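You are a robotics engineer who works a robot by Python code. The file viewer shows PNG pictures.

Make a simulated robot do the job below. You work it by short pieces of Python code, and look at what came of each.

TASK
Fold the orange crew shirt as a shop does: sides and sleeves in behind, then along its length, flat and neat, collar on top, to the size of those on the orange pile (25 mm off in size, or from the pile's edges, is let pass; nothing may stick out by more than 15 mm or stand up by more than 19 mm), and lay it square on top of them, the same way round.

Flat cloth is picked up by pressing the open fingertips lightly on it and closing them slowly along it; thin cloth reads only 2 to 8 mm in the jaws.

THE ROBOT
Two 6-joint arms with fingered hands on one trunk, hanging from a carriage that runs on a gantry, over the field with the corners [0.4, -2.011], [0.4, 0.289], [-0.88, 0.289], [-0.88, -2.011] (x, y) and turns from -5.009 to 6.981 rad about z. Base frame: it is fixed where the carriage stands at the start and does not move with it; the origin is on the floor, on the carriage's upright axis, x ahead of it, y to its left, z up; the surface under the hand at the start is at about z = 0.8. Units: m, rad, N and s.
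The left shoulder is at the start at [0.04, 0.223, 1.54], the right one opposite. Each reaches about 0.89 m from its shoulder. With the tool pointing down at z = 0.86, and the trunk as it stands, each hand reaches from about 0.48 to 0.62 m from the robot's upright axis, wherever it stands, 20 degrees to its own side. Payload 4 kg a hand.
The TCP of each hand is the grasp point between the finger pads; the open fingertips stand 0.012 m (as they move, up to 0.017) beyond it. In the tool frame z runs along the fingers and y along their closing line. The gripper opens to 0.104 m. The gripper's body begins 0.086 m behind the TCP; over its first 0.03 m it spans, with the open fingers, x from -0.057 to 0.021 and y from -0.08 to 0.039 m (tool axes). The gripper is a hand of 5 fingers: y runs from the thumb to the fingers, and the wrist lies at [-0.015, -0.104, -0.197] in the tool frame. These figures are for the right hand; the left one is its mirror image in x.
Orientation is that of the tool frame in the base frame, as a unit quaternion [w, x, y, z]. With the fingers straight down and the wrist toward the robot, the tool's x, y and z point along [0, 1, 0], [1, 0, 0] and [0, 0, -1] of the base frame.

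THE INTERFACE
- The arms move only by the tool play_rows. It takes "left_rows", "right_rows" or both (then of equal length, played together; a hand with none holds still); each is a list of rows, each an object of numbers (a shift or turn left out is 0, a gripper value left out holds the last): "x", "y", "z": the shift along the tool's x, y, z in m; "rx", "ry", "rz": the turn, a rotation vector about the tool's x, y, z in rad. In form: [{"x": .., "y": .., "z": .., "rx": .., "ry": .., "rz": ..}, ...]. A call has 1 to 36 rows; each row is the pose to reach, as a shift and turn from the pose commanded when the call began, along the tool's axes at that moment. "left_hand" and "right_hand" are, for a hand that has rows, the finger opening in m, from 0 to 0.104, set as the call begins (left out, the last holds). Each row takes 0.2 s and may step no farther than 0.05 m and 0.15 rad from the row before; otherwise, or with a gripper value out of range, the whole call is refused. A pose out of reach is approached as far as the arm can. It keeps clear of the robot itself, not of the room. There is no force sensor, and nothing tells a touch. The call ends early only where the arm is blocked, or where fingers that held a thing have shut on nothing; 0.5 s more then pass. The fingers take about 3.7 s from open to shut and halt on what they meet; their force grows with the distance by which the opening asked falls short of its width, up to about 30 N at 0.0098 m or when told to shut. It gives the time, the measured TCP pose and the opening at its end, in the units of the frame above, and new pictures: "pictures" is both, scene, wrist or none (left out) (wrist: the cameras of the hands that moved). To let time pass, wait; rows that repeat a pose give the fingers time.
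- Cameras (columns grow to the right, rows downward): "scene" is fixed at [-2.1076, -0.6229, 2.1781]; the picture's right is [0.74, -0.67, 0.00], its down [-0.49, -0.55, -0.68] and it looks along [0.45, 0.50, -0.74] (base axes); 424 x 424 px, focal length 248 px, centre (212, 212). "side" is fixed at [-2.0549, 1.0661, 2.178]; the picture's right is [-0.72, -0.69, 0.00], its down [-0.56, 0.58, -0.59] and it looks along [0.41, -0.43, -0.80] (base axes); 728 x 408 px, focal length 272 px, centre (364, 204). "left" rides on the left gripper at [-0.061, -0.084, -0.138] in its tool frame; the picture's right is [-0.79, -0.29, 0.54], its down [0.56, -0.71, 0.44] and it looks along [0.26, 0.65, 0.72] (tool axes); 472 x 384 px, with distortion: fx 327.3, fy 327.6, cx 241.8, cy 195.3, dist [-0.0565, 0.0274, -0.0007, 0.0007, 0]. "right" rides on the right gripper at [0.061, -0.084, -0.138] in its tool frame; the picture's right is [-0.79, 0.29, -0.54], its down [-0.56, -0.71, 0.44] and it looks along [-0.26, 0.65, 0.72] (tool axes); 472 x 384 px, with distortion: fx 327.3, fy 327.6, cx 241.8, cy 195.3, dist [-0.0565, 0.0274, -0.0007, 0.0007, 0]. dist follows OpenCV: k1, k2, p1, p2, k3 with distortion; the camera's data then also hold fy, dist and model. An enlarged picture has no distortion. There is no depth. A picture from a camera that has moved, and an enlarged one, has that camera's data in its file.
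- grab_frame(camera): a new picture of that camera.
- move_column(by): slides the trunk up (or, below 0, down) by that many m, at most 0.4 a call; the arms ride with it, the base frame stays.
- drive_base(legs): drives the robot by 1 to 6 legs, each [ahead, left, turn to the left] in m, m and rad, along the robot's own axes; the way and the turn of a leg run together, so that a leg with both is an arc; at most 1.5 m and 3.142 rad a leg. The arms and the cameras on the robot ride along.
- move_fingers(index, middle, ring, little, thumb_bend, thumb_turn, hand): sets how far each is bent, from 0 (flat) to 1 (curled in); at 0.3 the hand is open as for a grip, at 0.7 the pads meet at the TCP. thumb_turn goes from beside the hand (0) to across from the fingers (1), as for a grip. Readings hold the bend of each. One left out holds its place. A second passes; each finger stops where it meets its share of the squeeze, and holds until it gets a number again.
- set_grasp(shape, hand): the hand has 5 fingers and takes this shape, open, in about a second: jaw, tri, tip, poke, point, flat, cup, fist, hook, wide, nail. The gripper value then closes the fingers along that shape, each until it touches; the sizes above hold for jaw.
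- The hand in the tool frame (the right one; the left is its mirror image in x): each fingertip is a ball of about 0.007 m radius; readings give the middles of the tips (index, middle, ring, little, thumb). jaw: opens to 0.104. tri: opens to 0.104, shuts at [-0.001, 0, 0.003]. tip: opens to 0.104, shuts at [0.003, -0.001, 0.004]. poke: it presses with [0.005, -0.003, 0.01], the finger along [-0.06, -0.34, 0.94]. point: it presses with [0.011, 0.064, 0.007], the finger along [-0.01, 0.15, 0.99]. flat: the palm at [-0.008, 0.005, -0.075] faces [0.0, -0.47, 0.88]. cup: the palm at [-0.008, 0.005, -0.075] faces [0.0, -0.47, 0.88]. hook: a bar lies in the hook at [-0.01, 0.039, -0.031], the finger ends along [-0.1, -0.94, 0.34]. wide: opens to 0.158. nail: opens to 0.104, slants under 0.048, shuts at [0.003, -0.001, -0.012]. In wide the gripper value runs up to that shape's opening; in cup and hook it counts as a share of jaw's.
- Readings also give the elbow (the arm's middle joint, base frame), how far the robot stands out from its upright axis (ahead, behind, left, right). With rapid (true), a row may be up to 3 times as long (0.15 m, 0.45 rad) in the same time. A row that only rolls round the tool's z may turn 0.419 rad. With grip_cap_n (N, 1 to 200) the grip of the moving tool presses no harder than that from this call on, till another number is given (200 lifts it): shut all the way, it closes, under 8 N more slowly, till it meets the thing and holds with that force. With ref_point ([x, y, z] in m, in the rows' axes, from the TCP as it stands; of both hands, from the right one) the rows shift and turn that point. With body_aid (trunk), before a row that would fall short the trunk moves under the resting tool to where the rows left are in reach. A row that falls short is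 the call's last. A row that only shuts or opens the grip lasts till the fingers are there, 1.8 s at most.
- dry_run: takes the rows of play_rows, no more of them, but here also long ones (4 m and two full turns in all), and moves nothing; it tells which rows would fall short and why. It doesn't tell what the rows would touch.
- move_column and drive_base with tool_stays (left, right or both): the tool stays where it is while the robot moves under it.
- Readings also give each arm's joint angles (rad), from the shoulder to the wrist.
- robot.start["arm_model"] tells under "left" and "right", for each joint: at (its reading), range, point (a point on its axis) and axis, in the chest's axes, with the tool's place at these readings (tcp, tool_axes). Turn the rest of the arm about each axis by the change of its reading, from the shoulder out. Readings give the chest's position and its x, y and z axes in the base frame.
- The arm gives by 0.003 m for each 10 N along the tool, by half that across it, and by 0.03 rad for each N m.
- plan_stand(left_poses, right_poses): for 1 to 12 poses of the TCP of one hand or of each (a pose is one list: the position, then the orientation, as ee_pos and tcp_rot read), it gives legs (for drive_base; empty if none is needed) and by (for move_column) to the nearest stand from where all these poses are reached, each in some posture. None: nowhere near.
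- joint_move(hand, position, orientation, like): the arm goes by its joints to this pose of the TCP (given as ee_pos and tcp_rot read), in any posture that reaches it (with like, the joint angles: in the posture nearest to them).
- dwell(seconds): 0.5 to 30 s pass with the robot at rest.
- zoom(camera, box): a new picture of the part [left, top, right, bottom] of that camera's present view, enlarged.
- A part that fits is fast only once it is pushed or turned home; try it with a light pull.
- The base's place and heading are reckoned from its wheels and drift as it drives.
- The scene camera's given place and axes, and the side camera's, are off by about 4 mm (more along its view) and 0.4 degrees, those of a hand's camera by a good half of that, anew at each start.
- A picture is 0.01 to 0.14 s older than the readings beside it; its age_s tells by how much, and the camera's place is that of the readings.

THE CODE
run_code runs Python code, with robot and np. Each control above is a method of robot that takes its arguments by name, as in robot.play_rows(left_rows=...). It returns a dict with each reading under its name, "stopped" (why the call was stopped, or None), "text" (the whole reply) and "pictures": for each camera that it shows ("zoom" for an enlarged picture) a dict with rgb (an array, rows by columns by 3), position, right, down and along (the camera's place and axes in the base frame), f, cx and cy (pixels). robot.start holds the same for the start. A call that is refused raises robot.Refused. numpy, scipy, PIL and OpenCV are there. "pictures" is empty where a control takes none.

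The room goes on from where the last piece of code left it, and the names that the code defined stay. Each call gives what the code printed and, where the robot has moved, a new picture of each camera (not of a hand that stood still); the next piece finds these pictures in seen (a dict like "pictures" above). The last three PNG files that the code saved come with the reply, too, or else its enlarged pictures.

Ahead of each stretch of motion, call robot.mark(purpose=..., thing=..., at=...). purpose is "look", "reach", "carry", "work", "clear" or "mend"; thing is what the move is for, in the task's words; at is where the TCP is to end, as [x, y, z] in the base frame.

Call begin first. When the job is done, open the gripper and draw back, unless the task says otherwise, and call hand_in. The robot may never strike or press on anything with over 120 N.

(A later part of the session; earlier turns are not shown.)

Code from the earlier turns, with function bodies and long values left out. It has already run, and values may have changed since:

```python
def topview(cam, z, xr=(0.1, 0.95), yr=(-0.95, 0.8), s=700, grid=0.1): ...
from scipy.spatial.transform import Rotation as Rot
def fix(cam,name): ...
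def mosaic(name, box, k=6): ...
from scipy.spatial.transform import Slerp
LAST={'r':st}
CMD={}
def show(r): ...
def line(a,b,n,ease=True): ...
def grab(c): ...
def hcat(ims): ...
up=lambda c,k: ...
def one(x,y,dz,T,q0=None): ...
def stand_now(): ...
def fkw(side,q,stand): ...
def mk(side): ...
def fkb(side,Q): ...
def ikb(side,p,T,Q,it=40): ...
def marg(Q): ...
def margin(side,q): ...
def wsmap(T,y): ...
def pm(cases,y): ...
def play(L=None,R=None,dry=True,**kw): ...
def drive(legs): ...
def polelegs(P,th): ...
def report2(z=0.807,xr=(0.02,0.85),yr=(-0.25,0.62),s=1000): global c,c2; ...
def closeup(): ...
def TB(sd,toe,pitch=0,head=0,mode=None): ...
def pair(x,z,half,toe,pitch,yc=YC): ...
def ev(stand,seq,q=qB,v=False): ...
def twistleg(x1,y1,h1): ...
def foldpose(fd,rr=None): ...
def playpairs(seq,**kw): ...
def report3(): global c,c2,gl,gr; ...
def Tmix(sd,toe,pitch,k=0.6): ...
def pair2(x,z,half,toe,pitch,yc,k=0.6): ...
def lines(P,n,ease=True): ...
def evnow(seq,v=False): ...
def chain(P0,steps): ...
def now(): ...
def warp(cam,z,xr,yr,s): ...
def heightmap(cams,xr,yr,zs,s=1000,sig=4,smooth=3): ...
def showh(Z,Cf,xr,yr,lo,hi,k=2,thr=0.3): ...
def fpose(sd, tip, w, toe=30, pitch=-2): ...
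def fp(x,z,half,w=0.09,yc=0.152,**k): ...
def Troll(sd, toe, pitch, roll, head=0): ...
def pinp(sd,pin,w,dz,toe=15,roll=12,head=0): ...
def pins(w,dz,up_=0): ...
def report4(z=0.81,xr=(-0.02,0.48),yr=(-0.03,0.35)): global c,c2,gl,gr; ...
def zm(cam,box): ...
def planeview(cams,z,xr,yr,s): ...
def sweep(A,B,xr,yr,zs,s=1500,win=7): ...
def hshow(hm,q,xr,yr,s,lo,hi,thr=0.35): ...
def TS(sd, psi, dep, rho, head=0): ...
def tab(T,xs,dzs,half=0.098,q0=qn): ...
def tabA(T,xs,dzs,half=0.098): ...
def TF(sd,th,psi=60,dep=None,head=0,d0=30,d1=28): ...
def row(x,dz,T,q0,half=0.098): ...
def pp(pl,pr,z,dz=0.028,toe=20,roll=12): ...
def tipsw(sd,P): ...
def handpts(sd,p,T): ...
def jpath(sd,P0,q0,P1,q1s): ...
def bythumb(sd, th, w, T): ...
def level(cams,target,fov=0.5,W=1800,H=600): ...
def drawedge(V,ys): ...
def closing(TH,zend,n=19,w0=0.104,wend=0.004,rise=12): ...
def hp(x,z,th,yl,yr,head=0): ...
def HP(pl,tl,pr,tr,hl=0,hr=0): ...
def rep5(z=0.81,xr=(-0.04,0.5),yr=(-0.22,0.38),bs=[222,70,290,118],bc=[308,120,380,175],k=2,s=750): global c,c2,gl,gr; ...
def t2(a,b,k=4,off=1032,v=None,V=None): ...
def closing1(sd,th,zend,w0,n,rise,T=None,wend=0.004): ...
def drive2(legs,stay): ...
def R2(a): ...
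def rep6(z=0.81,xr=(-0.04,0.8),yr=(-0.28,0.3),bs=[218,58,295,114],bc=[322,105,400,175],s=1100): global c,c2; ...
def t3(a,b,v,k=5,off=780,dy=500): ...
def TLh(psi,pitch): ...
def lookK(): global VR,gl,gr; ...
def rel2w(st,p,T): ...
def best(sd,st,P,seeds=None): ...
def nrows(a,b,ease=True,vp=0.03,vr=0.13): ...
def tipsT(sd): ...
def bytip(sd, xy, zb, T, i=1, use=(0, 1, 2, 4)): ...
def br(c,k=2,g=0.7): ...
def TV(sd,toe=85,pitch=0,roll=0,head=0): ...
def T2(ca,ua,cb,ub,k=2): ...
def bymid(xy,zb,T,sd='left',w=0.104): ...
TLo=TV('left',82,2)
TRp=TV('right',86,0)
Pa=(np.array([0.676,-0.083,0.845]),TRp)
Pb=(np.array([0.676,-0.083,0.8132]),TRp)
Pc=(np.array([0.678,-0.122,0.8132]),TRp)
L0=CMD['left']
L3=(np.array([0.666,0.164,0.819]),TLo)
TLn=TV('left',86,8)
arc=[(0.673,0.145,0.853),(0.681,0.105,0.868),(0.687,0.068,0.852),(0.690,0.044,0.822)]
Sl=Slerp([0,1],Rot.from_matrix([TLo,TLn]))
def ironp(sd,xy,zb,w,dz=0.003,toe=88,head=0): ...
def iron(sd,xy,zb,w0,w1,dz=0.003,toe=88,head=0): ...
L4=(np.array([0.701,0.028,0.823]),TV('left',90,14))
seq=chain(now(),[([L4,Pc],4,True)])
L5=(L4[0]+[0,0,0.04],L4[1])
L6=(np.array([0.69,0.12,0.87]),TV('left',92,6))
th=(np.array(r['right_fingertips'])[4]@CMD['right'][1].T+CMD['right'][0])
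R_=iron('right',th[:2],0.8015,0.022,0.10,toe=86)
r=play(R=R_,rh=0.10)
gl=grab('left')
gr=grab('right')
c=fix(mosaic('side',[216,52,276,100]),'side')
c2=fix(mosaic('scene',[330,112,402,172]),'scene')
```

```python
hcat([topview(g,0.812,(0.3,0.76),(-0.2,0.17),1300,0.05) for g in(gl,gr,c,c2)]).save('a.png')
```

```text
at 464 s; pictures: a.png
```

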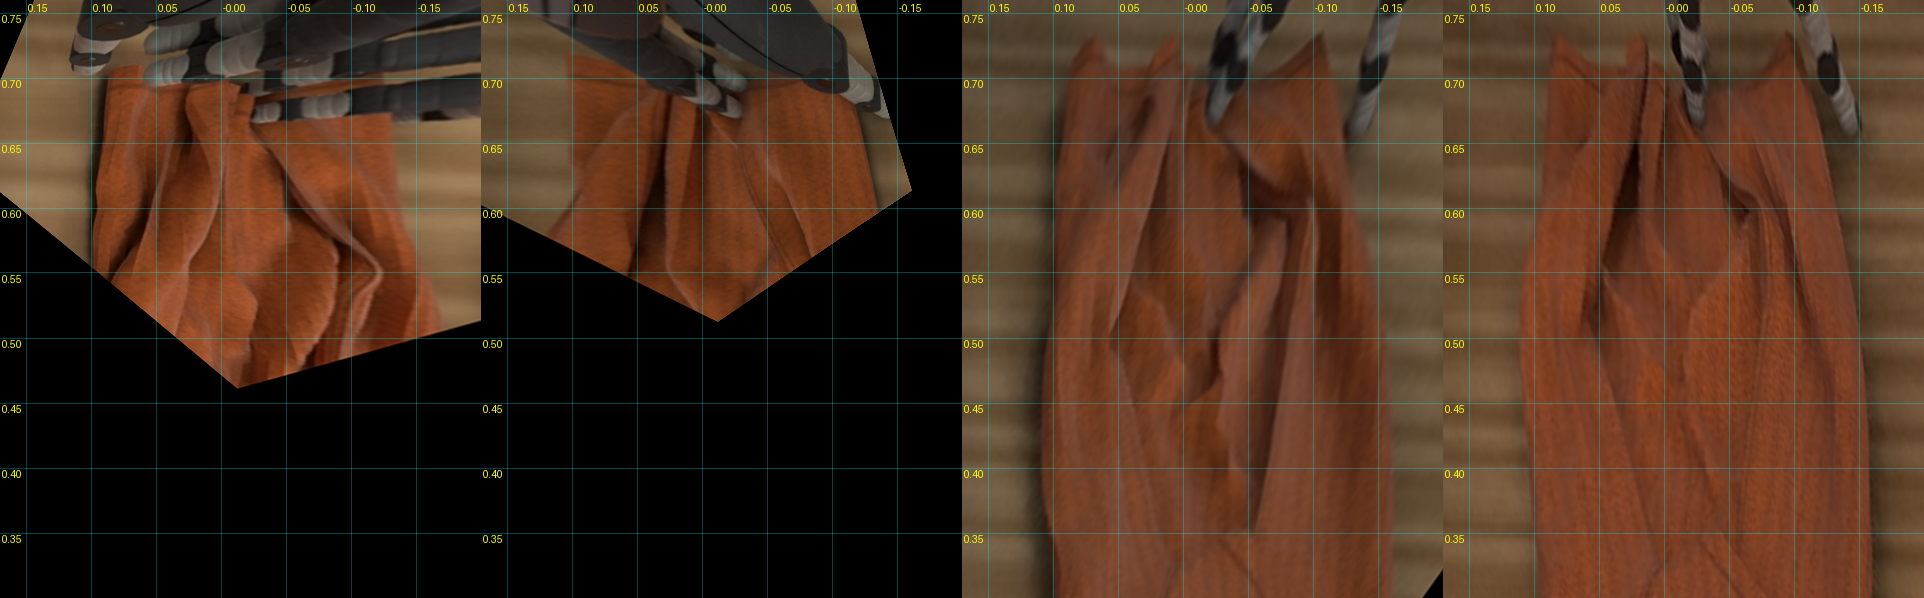

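```python
TLp=TV('left',90,3)
Ra=(np.array([0.674,-0.086,0.85]),TRp);Rb=(np.array([0.672,-0.086,0.8128]),TRp);Rc=(np.array([0.672,-0.128,0.8128]),TRp)
La=(np.array([0.676,0.064,0.85]),TLp);Lb=(np.array([0.674,0.063,0.8128]),TLp);Lc=(np.array([0.674,0.079,0.8128]),TLp)
R0=(CMD['right'][0]+[0,0,0.03],CMD['right'][1])
robot.mark(purpose='mend',thing='orange crew shirt, hem (stretch it flat)',at=Rc[0].tolist())
r=play(R=line(CMD['right'],R0,2,False))
seq=chain(now(),[([La,Ra],12,True),([Lb,Rb],4,True),([Lc,Rc],5,True)]);_=evnow(seq)
r=playpairs(seq,rh=0.02)
gl=grab('left');gr=grab('right');c=fix(mosaic('side',[216,52,276,100]),'side');c2=fix(mosaic('scene',[330,112,402,172]),'scene')
hcat([br(gl),br(gr)]).save('a.png');hcat([up(c,3),up(c2,2)]).save('b.png');hcat([topview(g,0.812,(0.3,0.76),(-0.2,0.17),1300,0.05) for g in(gl,gr,c,c2)]).save('c.png')
```

```text
t 464.5 stopped None chest [0.1511, 0.0264, 1.3757] base [0.1505, 0.0259, 0.001]
  left [0.6901 0.12   0.8703] dev [0.1 0.  0.3] rot [0.001 0.002 0.001] w 0.0196 bend [0.63, 0.62, 0.63, 0.62, 0.63, 1.0] tipz [0.8619 0.8604 0.8643 0.8766 0.8583]
  right [ 0.6806 -0.0826  0.8435] dev [-0.2  0.1  0.2] rot [ 0.001  0.001 -0.004] w 0.0964 bend [0.32, 0.32, 0.32, 0.32, 0.12, 0.98] tipz [0.8355 0.8348 0.8388 0.8564 0.8328]
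err 0.0001 margin 0.02 sv 0.080 clear 0.031
t 469.2 stopped None chest [0.1516, 0.0266, 1.3758] base [0.1505, 0.0259, 0.001]
  left [0.6749 0.0782 0.8142] dev [ 0.9 -0.8  1.4] rot [0.    0.    0.002] w 0.0207 bend [0.62, 0.63, 0.63, 0.62, 0.62, 1.0] tipz [0.805  0.8034 0.8073 0.8197 0.8031]
  right [ 0.6735 -0.1256  0.8159] dev [1.5 2.4 3.1] rot [ 0.004 -0.    -0.004] w 0.0205 bend [0.61, 0.62, 0.62, 0.62, 0.62, 1.0] tipz [0.8045 0.805  0.8086 0.8217 0.8064]
at 469 s; pictures: scene, right, left, side, a.png, b.png, c.png
```

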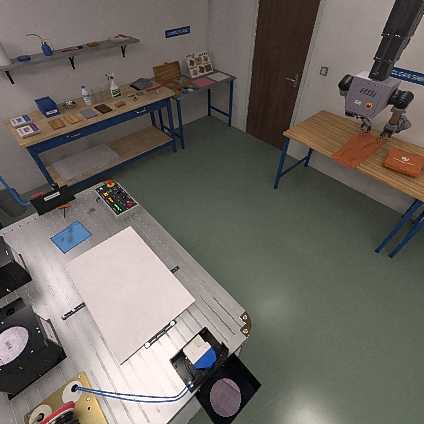

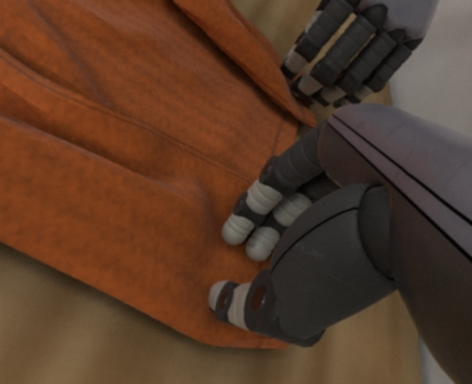

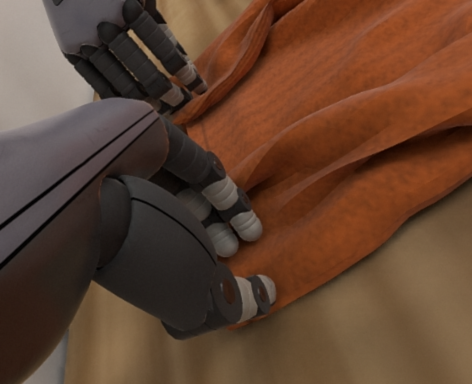

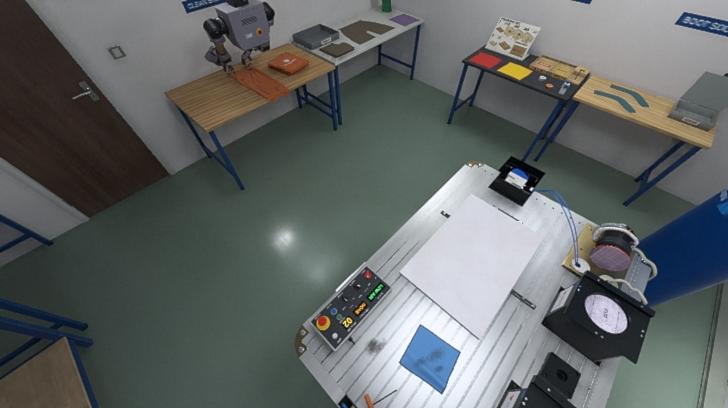

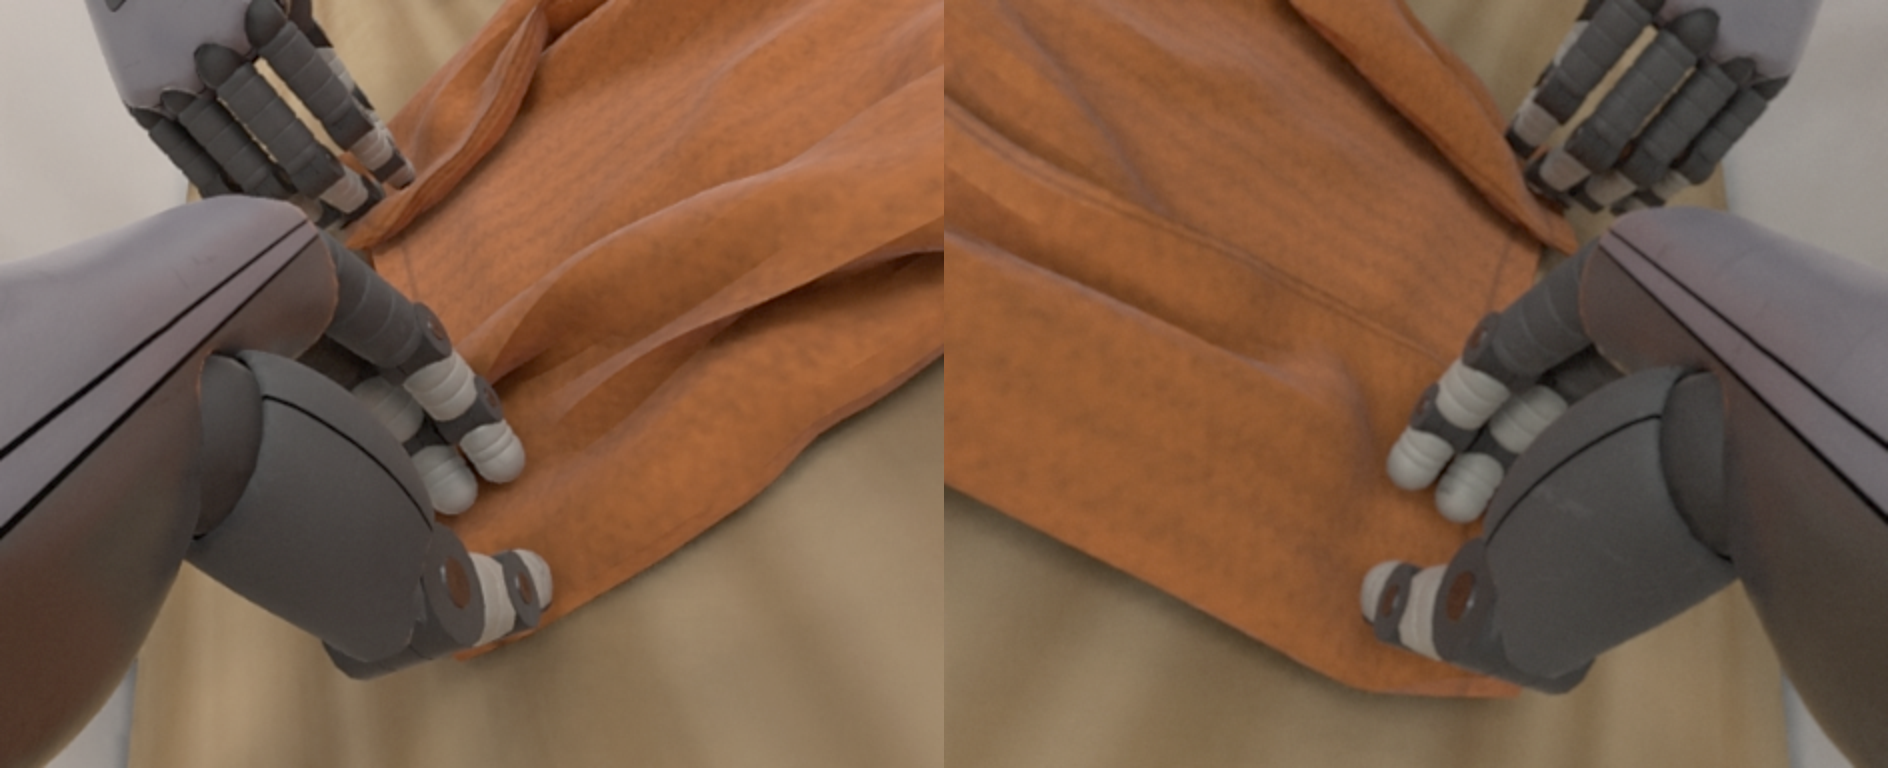

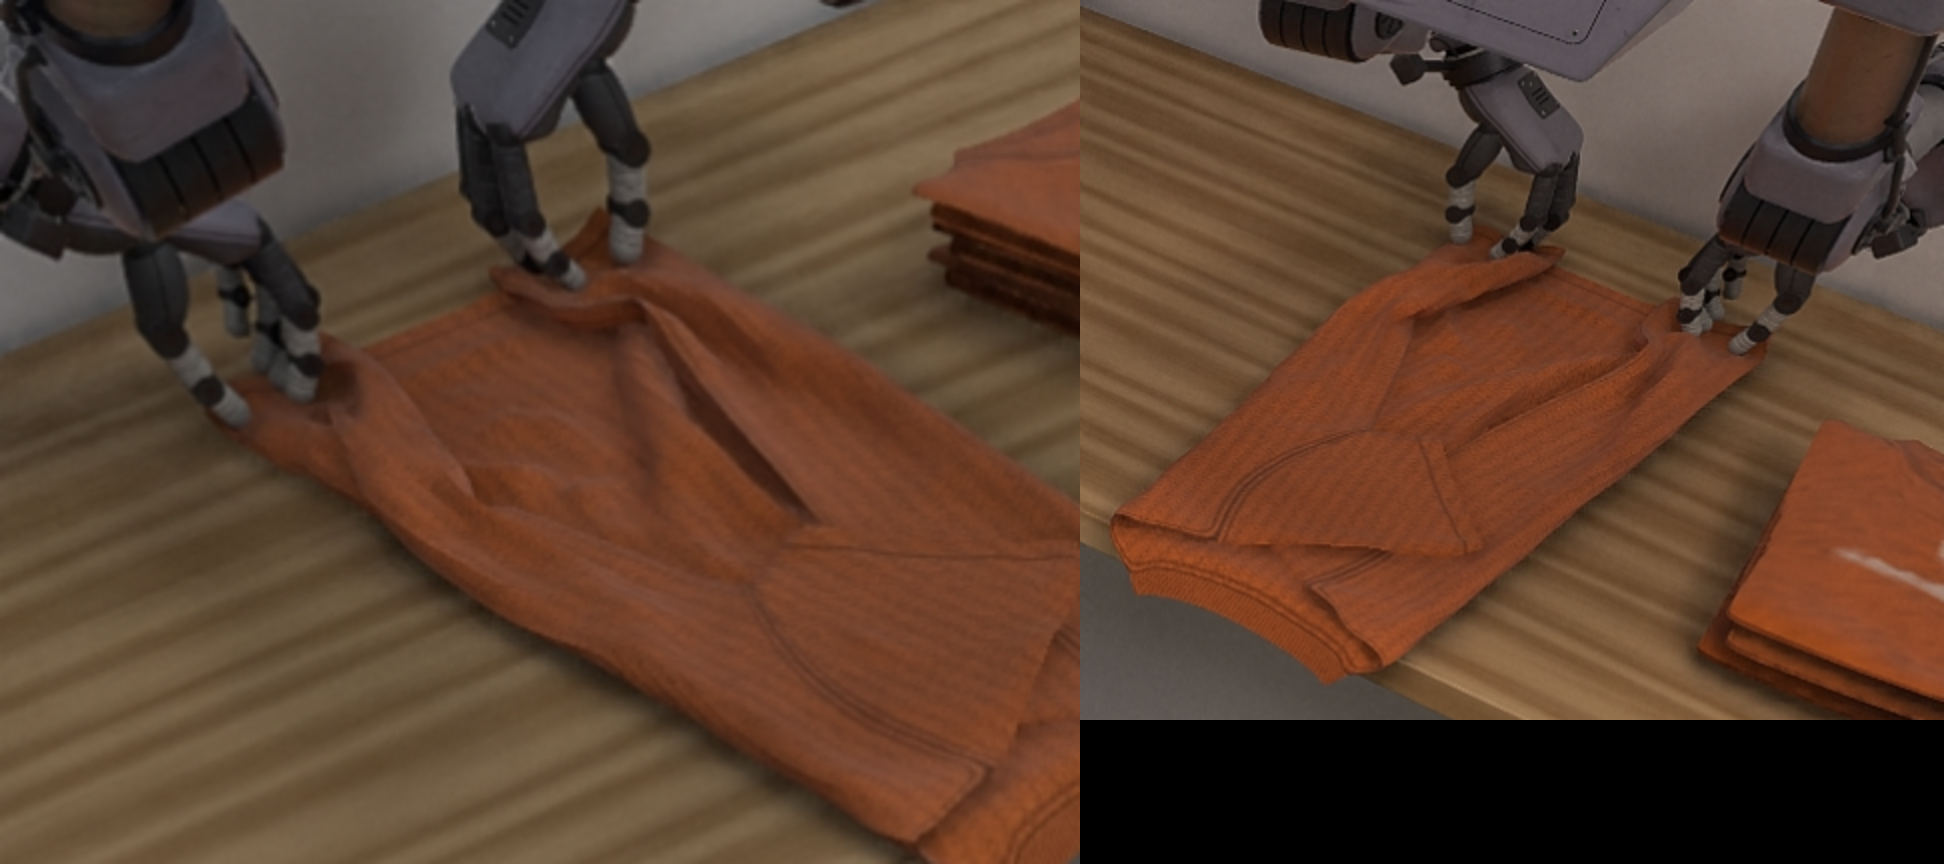

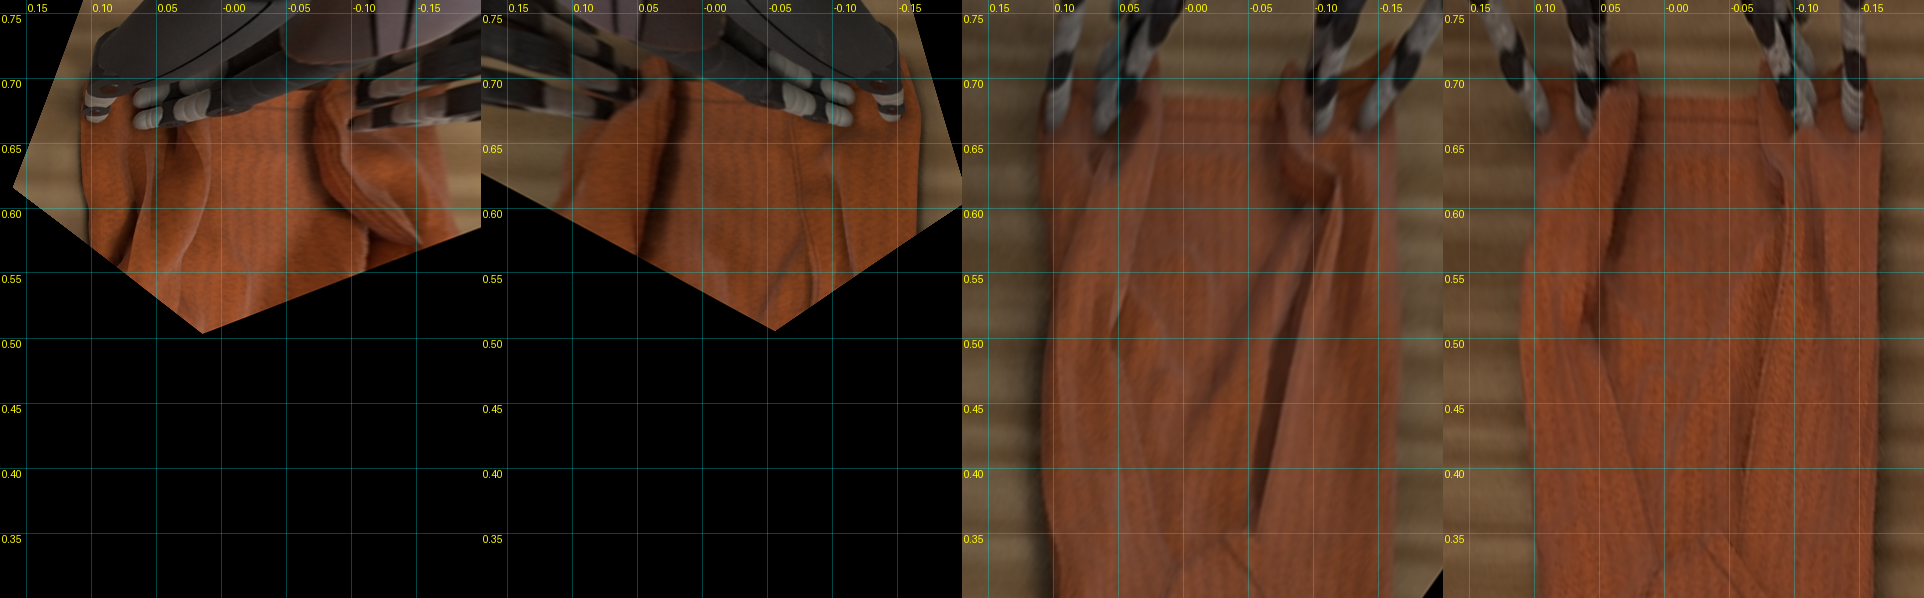

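```python
robot.mark(purpose='work',thing='orange crew shirt, flap edges (smooth them)',at=[0.60,-0.2,0.87])
La=(Lc[0]+[0,0,0.03],TLp);Ra=(Rc[0]+[0,0,0.03],TRp)
Lh=(np.array([0.60,0.17,0.875]),TV('left',90,5));Rh=(np.array([0.60,-0.205,0.875]),TV('right',90,0))
seq=chain(now(),[([La,Ra],2,False),([Lh,Rh],6,True)]);_=evnow(seq)
r=playpairs(seq)
r=robot.set_grasp(shape='flat',hand='left');r=robot.set_grasp(shape='flat',hand='right');LAST['r']=r;show(r)
print(tipsT('left'),tipsT('right'))
gl=grab('left');gr=grab('right');c=fix(mosaic('side',[216,52,276,100]),'side');c2=fix(mosaic('scene',[330,112,402,172]),'scene')
hcat([br(gl),br(gr)]).save('a.png');hcat([up(c,3),up(c2,2)]).save('b.png');hcat([topview(g,0.825,(0.3,0.76),(-0.2,0.17),1300,0.05) for g in(gl,gr,c,c2)]).save('c.png')
```

```text
err 0.0000 margin 0.04 sv 0.090 clear 0.089
t 471.7 stopped None chest [0.1509, 0.0264, 1.3758] base [0.1505, 0.0258, 0.001]
  left [0.5993 0.1697 0.8755] dev [-0.7 -0.3  0.5] rot [-0.001 -0.002  0.004] w 0.0212 bend [0.63, 0.63, 0.63, 0.62, 0.62, 1.0] tipz [0.8668 0.8653 0.8693 0.8818 0.8638]
  right [ 0.5995 -0.2046  0.8757] dev [-0.5  0.4  0.7] rot [-0.002 -0.002  0.002] w 0.0198 bend [0.62, 0.63, 0.62, 0.62, 0.62, 1.0] tipz [0.8645 0.8647 0.8683 0.8815 0.8663]
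t 473.5 stopped None chest [0.1511, 0.0264, 1.3758] base [0.1505, 0.0258, 0.001]
  left [0.5998 0.1696 0.8755] dev [-0.2 -0.4  0.5] rot [-0.001 -0.002  0.004] w 0.0 bend [0.02, 0.0, 0.0, 0.0, 0.32, 0.0] tipz [0.8964 0.8967 0.9001 0.9112 0.9205]
  right [ 0.5998 -0.2044  0.8757] dev [-0.2  0.6  0.7] rot [-0.002 -0.002  0.   ] w 0.0959 bend [0.05, 0.02, 0.06, 0.09, 0.73, 0.08] tipz [0.8877 0.8836 0.8869 0.8997 0.9132]
[[-0.0155  0.0931 -0.0198]
 [ 0.0099  0.1065 -0.0189]
 [ 0.0346  0.0965 -0.0231]
 [ 0.0594  0.0747 -0.0362]
 [-0.0412  0.057  -0.0472]] [[ 0.0148  0.0906 -0.0192]
 [-0.0098  0.1029 -0.0151]
 [-0.0347  0.0902 -0.0183]
 [-0.0588  0.0699 -0.031 ]
 [ 0.0473  0.0519 -0.0447]]
at 474 s; pictures: scene, right, left, side, a.png, b.png, c.png
```

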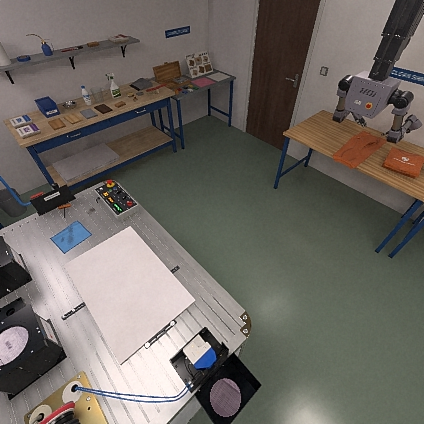

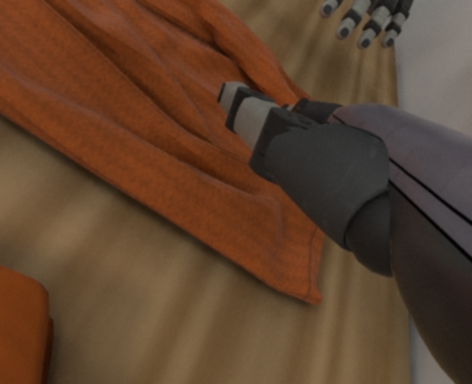

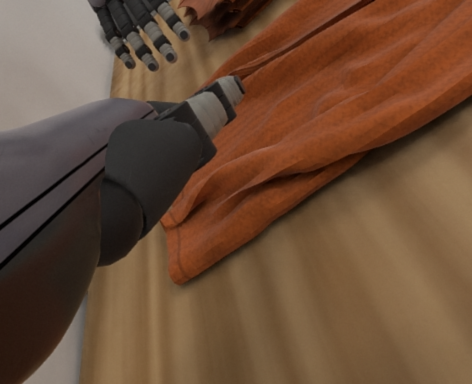

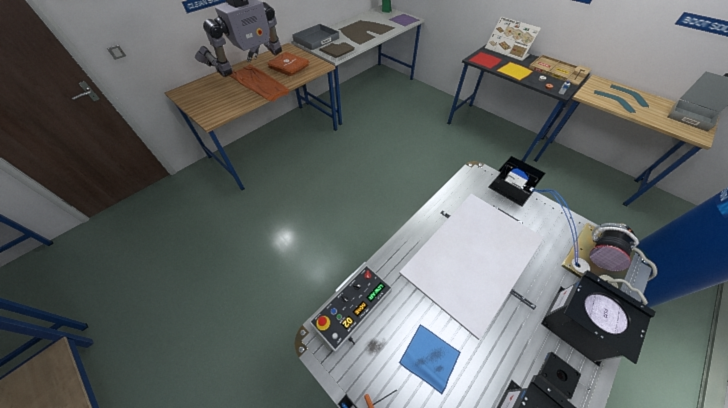

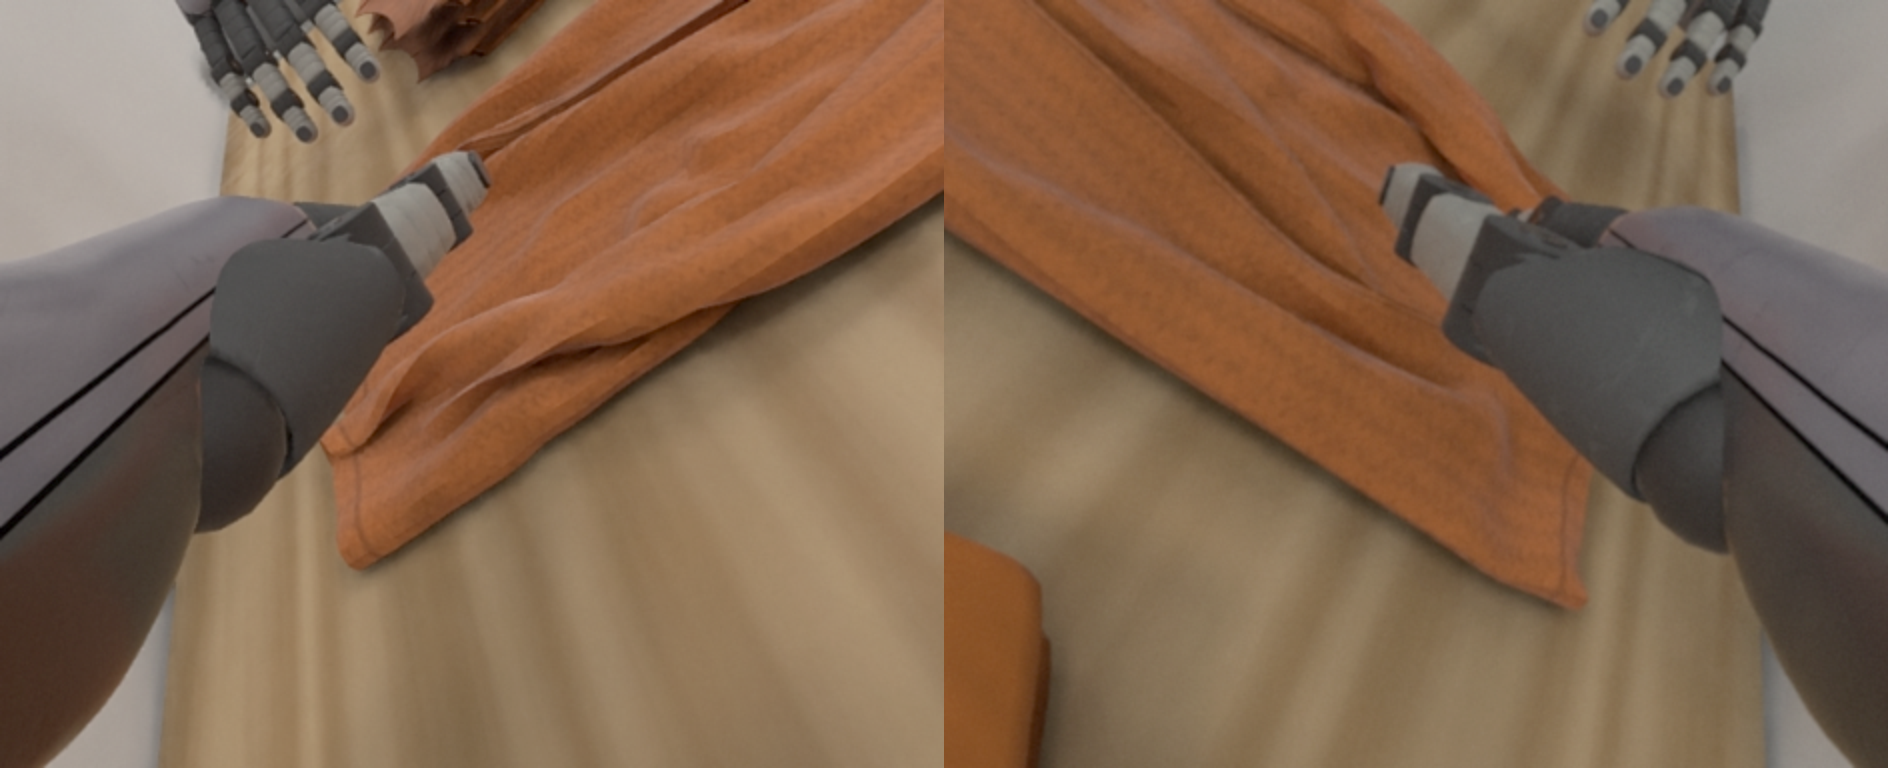

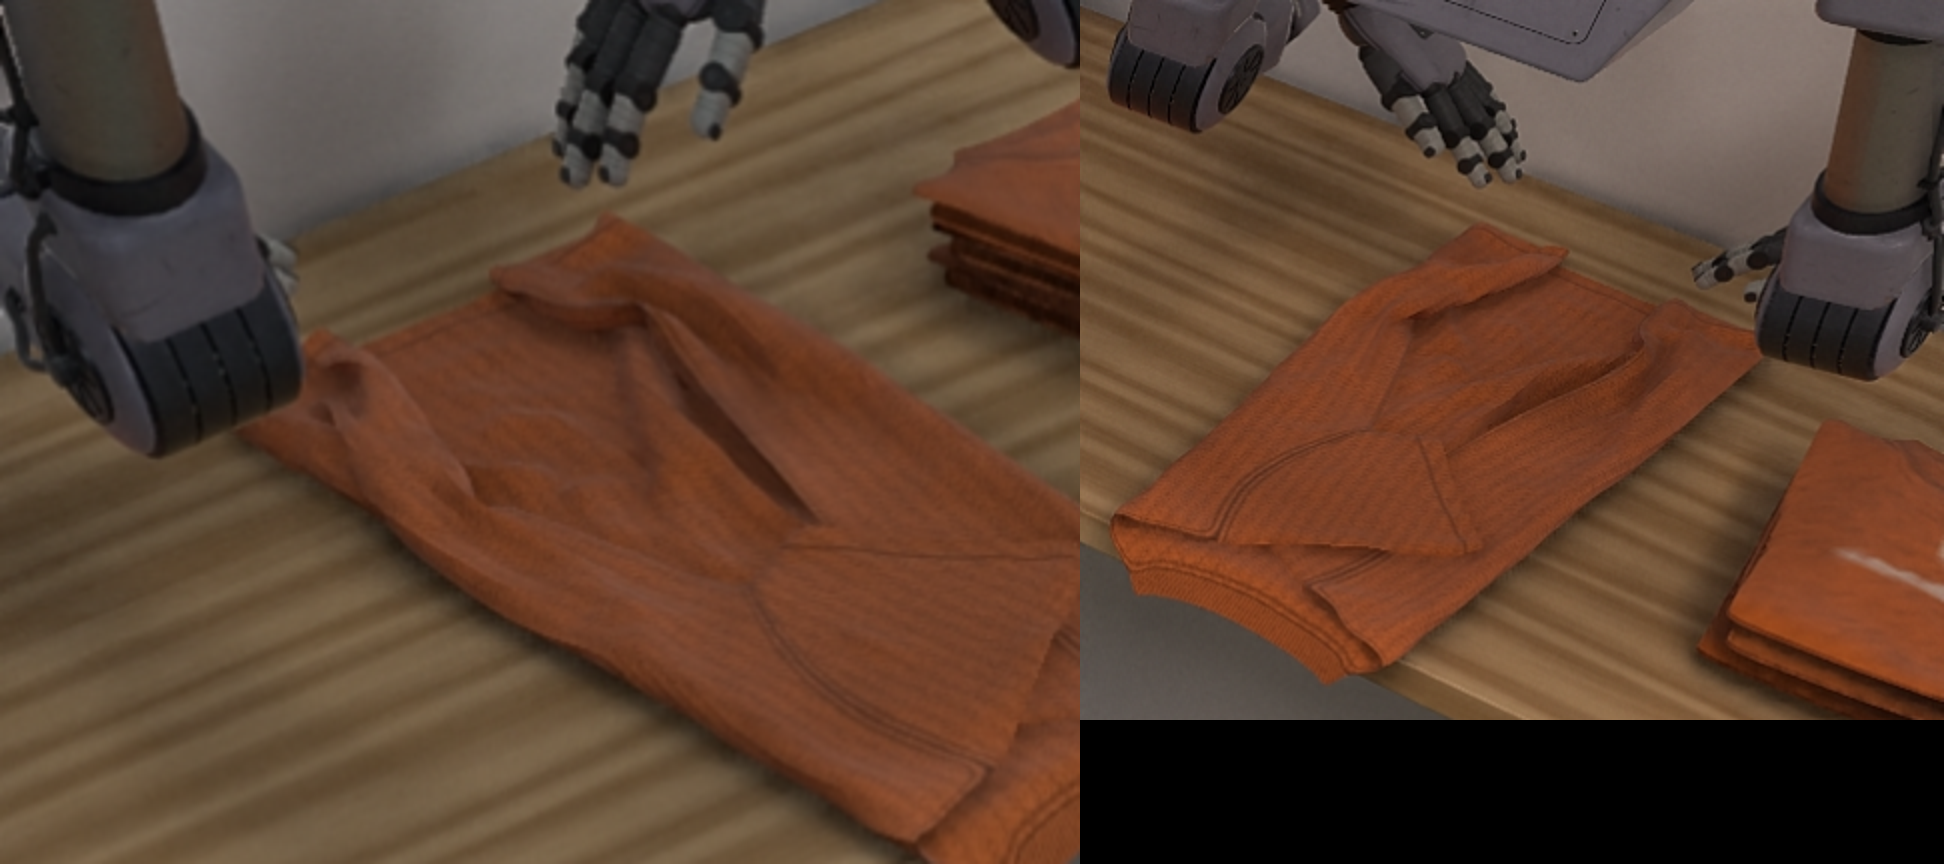

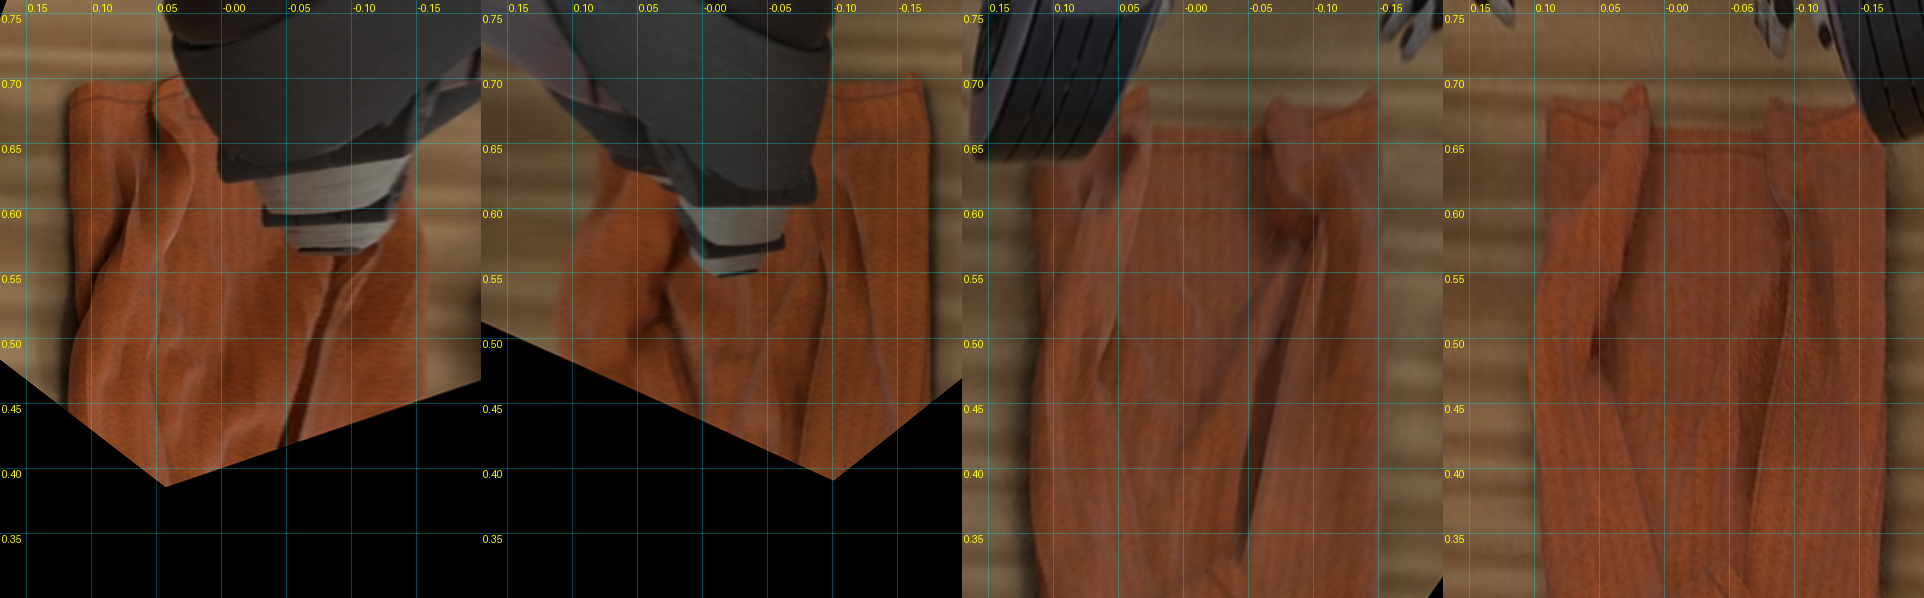

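```python
r=drive([[-0.09,-0.04,0.0]])
MID={'left':np.array([0.0099,0.1065,-0.0189]),'right':np.array([-0.0099,0.1065,-0.0189])}
print(tipsT('right'))
def flatp(sd,xy,zb,T):
    W=tipsT(sd)[:3]@T.T;return (np.array([xy[0]-W[1,0],xy[1]-W[1,1],zb+0.007-W[:,2].min()]),T)
TfL=TV('left',88,10,-3);TfR=TV('right',90,3,-3)
print((tipsT('left')@TfL.T).round(4),(tipsT('right')@TfR.T).round(4))
def FP(l,rr,zl,zr=None):return [flatp('left',l,zl,TfL),flatp('right',rr,zl if zr is None else zr,TfR)]
seq=chain(now(),[(FP((0.545,0.046),(0.565,-0.085),0.832),6,True),(FP((0.545,0.036),(0.565,-0.079),0.818),2,False),(FP((0.545,0.014),(0.565,-0.060),0.809),3,False),(FP((0.545,0.011),(0.565,-0.058),0.804),2,False)])
oL,oR=evnow(seq);print(seq[-1][0][0],seq[-1][1][0])
for sd,P in zip(('left','right'),seq[-1]):
    print(sd,'cam',P[0]+P[1]@np.array([0.061*(1 if sd=='right' else -1),-0.084,-0.138]),'wrist',P[0]+P[1]@np.array([-0.015*(1 if sd=='right' else -1),-0.104,-0.197]))
```

```text
t 474.9 stopped None chest [0.0619, -0.0139, 1.3757] base [0.0616, -0.014, -0.001]
  left [0.5104 0.1294 0.8749] dev [-0.4 -0.3 -0.1] rot [-0.001 -0.002  0.004] w 0.0 bend [0.02, 0.0, 0.0, 0.0, 0.32, 0.0] tipz [0.8958 0.8961 0.8995 0.9106 0.9199]
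  right [ 0.5101 -0.2448  0.8748] dev [-0.7  0.5 -0.2] rot [-0.002  0.     0.   ] w 0.0959 bend [0.0, 0.0, 0.0, 0.0, 0.32, 0.0] tipz [0.8919 0.8862 0.8914 0.9043 0.9149]
[[ 0.0151  0.0962 -0.0243]
 [-0.0099  0.1059 -0.0186]
 [-0.0351  0.0982 -0.0238]
 [-0.059   0.0752 -0.0367]
 [ 0.041   0.0571 -0.0472]]
[[-0.0134 -0.0889  0.0348]
 [ 0.0124 -0.1011  0.0376]
 [ 0.0365 -0.0895  0.0413]
 [ 0.0597 -0.0647  0.0516]
 [-0.0419 -0.0498  0.0542]] [[-0.0164  0.0948  0.0285]
 [ 0.0089  0.1048  0.0246]
 [ 0.0338  0.0967  0.0307]
 [ 0.057   0.073   0.0436]
 [-0.0434  0.0547  0.0479]]
err 0.0001 margin 0.18 sv 0.097 clear 0.161
[0.5326 0.1121 0.7762] [ 0.5561 -0.1628  0.7864]
left cam [0.4608 0.2158 0.8941] wrist [0.5325 0.2489 0.9526]
right cam [ 0.4879 -0.2537  0.9164] wrist [ 0.5608 -0.277   0.9782]
at 475 s; pictures: scene, right, left, side
```

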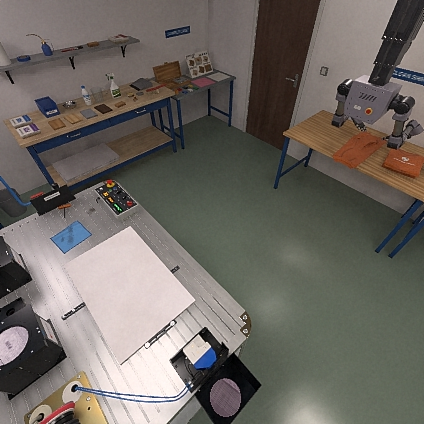

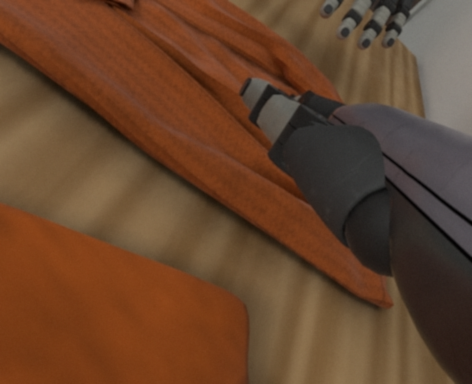

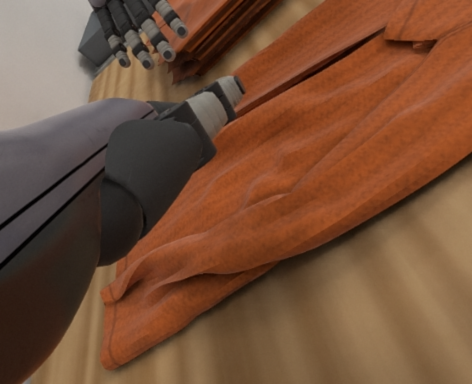

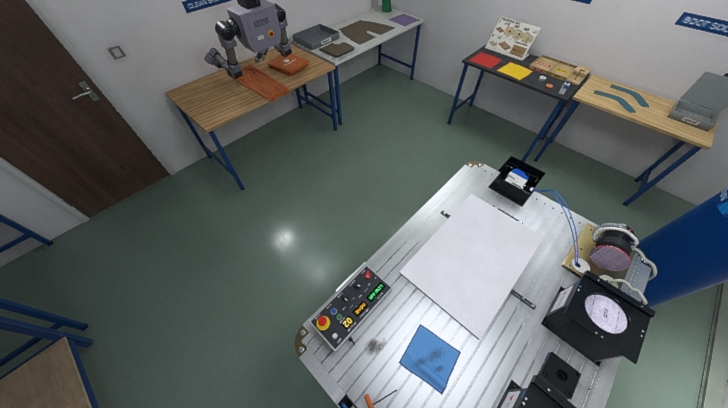

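```python
TfL=TV('left',88,8,4.4);TfR=TV('right',90,6,-0.5)
print((tipsT('left')@TfL.T).round(4)[:3,2],(tipsT('right')@TfR.T).round(4)[:3,2])
seq=chain(now(),[(FP((0.545,0.046),(0.565,-0.085),0.832),6,True),(FP((0.545,0.036),(0.565,-0.079),0.818),2,False),(FP((0.545,0.014),(0.565,-0.060),0.809),3,False),(FP((0.545,0.011),(0.565,-0.058),0.8035,0.802),2,False)])
oL,oR=evnow(seq)
r=playpairs(seq)
c=fix(mosaic('side',[216,52,276,100]),'side');c2=fix(mosaic('scene',[330,112,402,172]),'scene')
hcat([up(c,3),up(c2,2)]).save('a.png')
r=playpairs(chain(now(),[(FP((0.545,0.014),(0.565,-0.060),0.845),3,True)]))
gl=grab('left');gr=grab('right');c=fix(mosaic('side',[216,52,276,100]),'side');c2=fix(mosaic('scene',[330,112,402,172]),'scene')
hcat([br(gl),br(gr)]).save('b.png');hcat([up(c,3),up(c2,2)]).save('c.png')
```

```text
[0.0337 0.0327 0.0336] [0.0341 0.0297 0.0342]
err 0.0001 margin 0.19 sv 0.082 clear 0.161
t 478.0 stopped None chest [0.0621, -0.014, 1.3758] base [0.0612, -0.0142, -0.001]
  left [0.5306 0.1136 0.7781] dev [0.5 0.1 0.3] rot [-0.001 -0.008  0.001] w 0.0 bend [0.01, 0.0, 0.0, 0.0, 0.32, 0.0] tipz [0.8048 0.8041 0.8051 0.8133 0.8285]
  right [ 0.5552 -0.1606  0.7791] dev [-0.1  0.8 -0.2] rot [-0.003 -0.003  0.002] w 0.0959 bend [0.0, 0.0, 0.0, 0.0, 0.32, 0.0] tipz [0.8059 0.8015 0.8062 0.817  0.8244]
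t 479.3 stopped None chest [0.0621, -0.0139, 1.3758] base [0.0612, -0.0142, -0.001]
  left [0.5302 0.1166 0.8196] dev [0.1 0.1 0.3] rot [-0.001 -0.008  0.001] w 0.0 bend [0.01, 0.0, 0.0, 0.0, 0.32, 0.0] tipz [0.8463 0.8456 0.8466 0.8548 0.87  ]
  right [ 0.5545 -0.163   0.822 ] dev [-0.8  0.4 -0.3] rot [-0.003 -0.003  0.002] w 0.0959 bend [0.0, 0.0, 0.0, 0.0, 0.32, 0.0] tipz [0.8488 0.8444 0.8491 0.8599 0.8673]
at 479 s; pictures: scene, right, left, side, a.png, b.png, c.png
```

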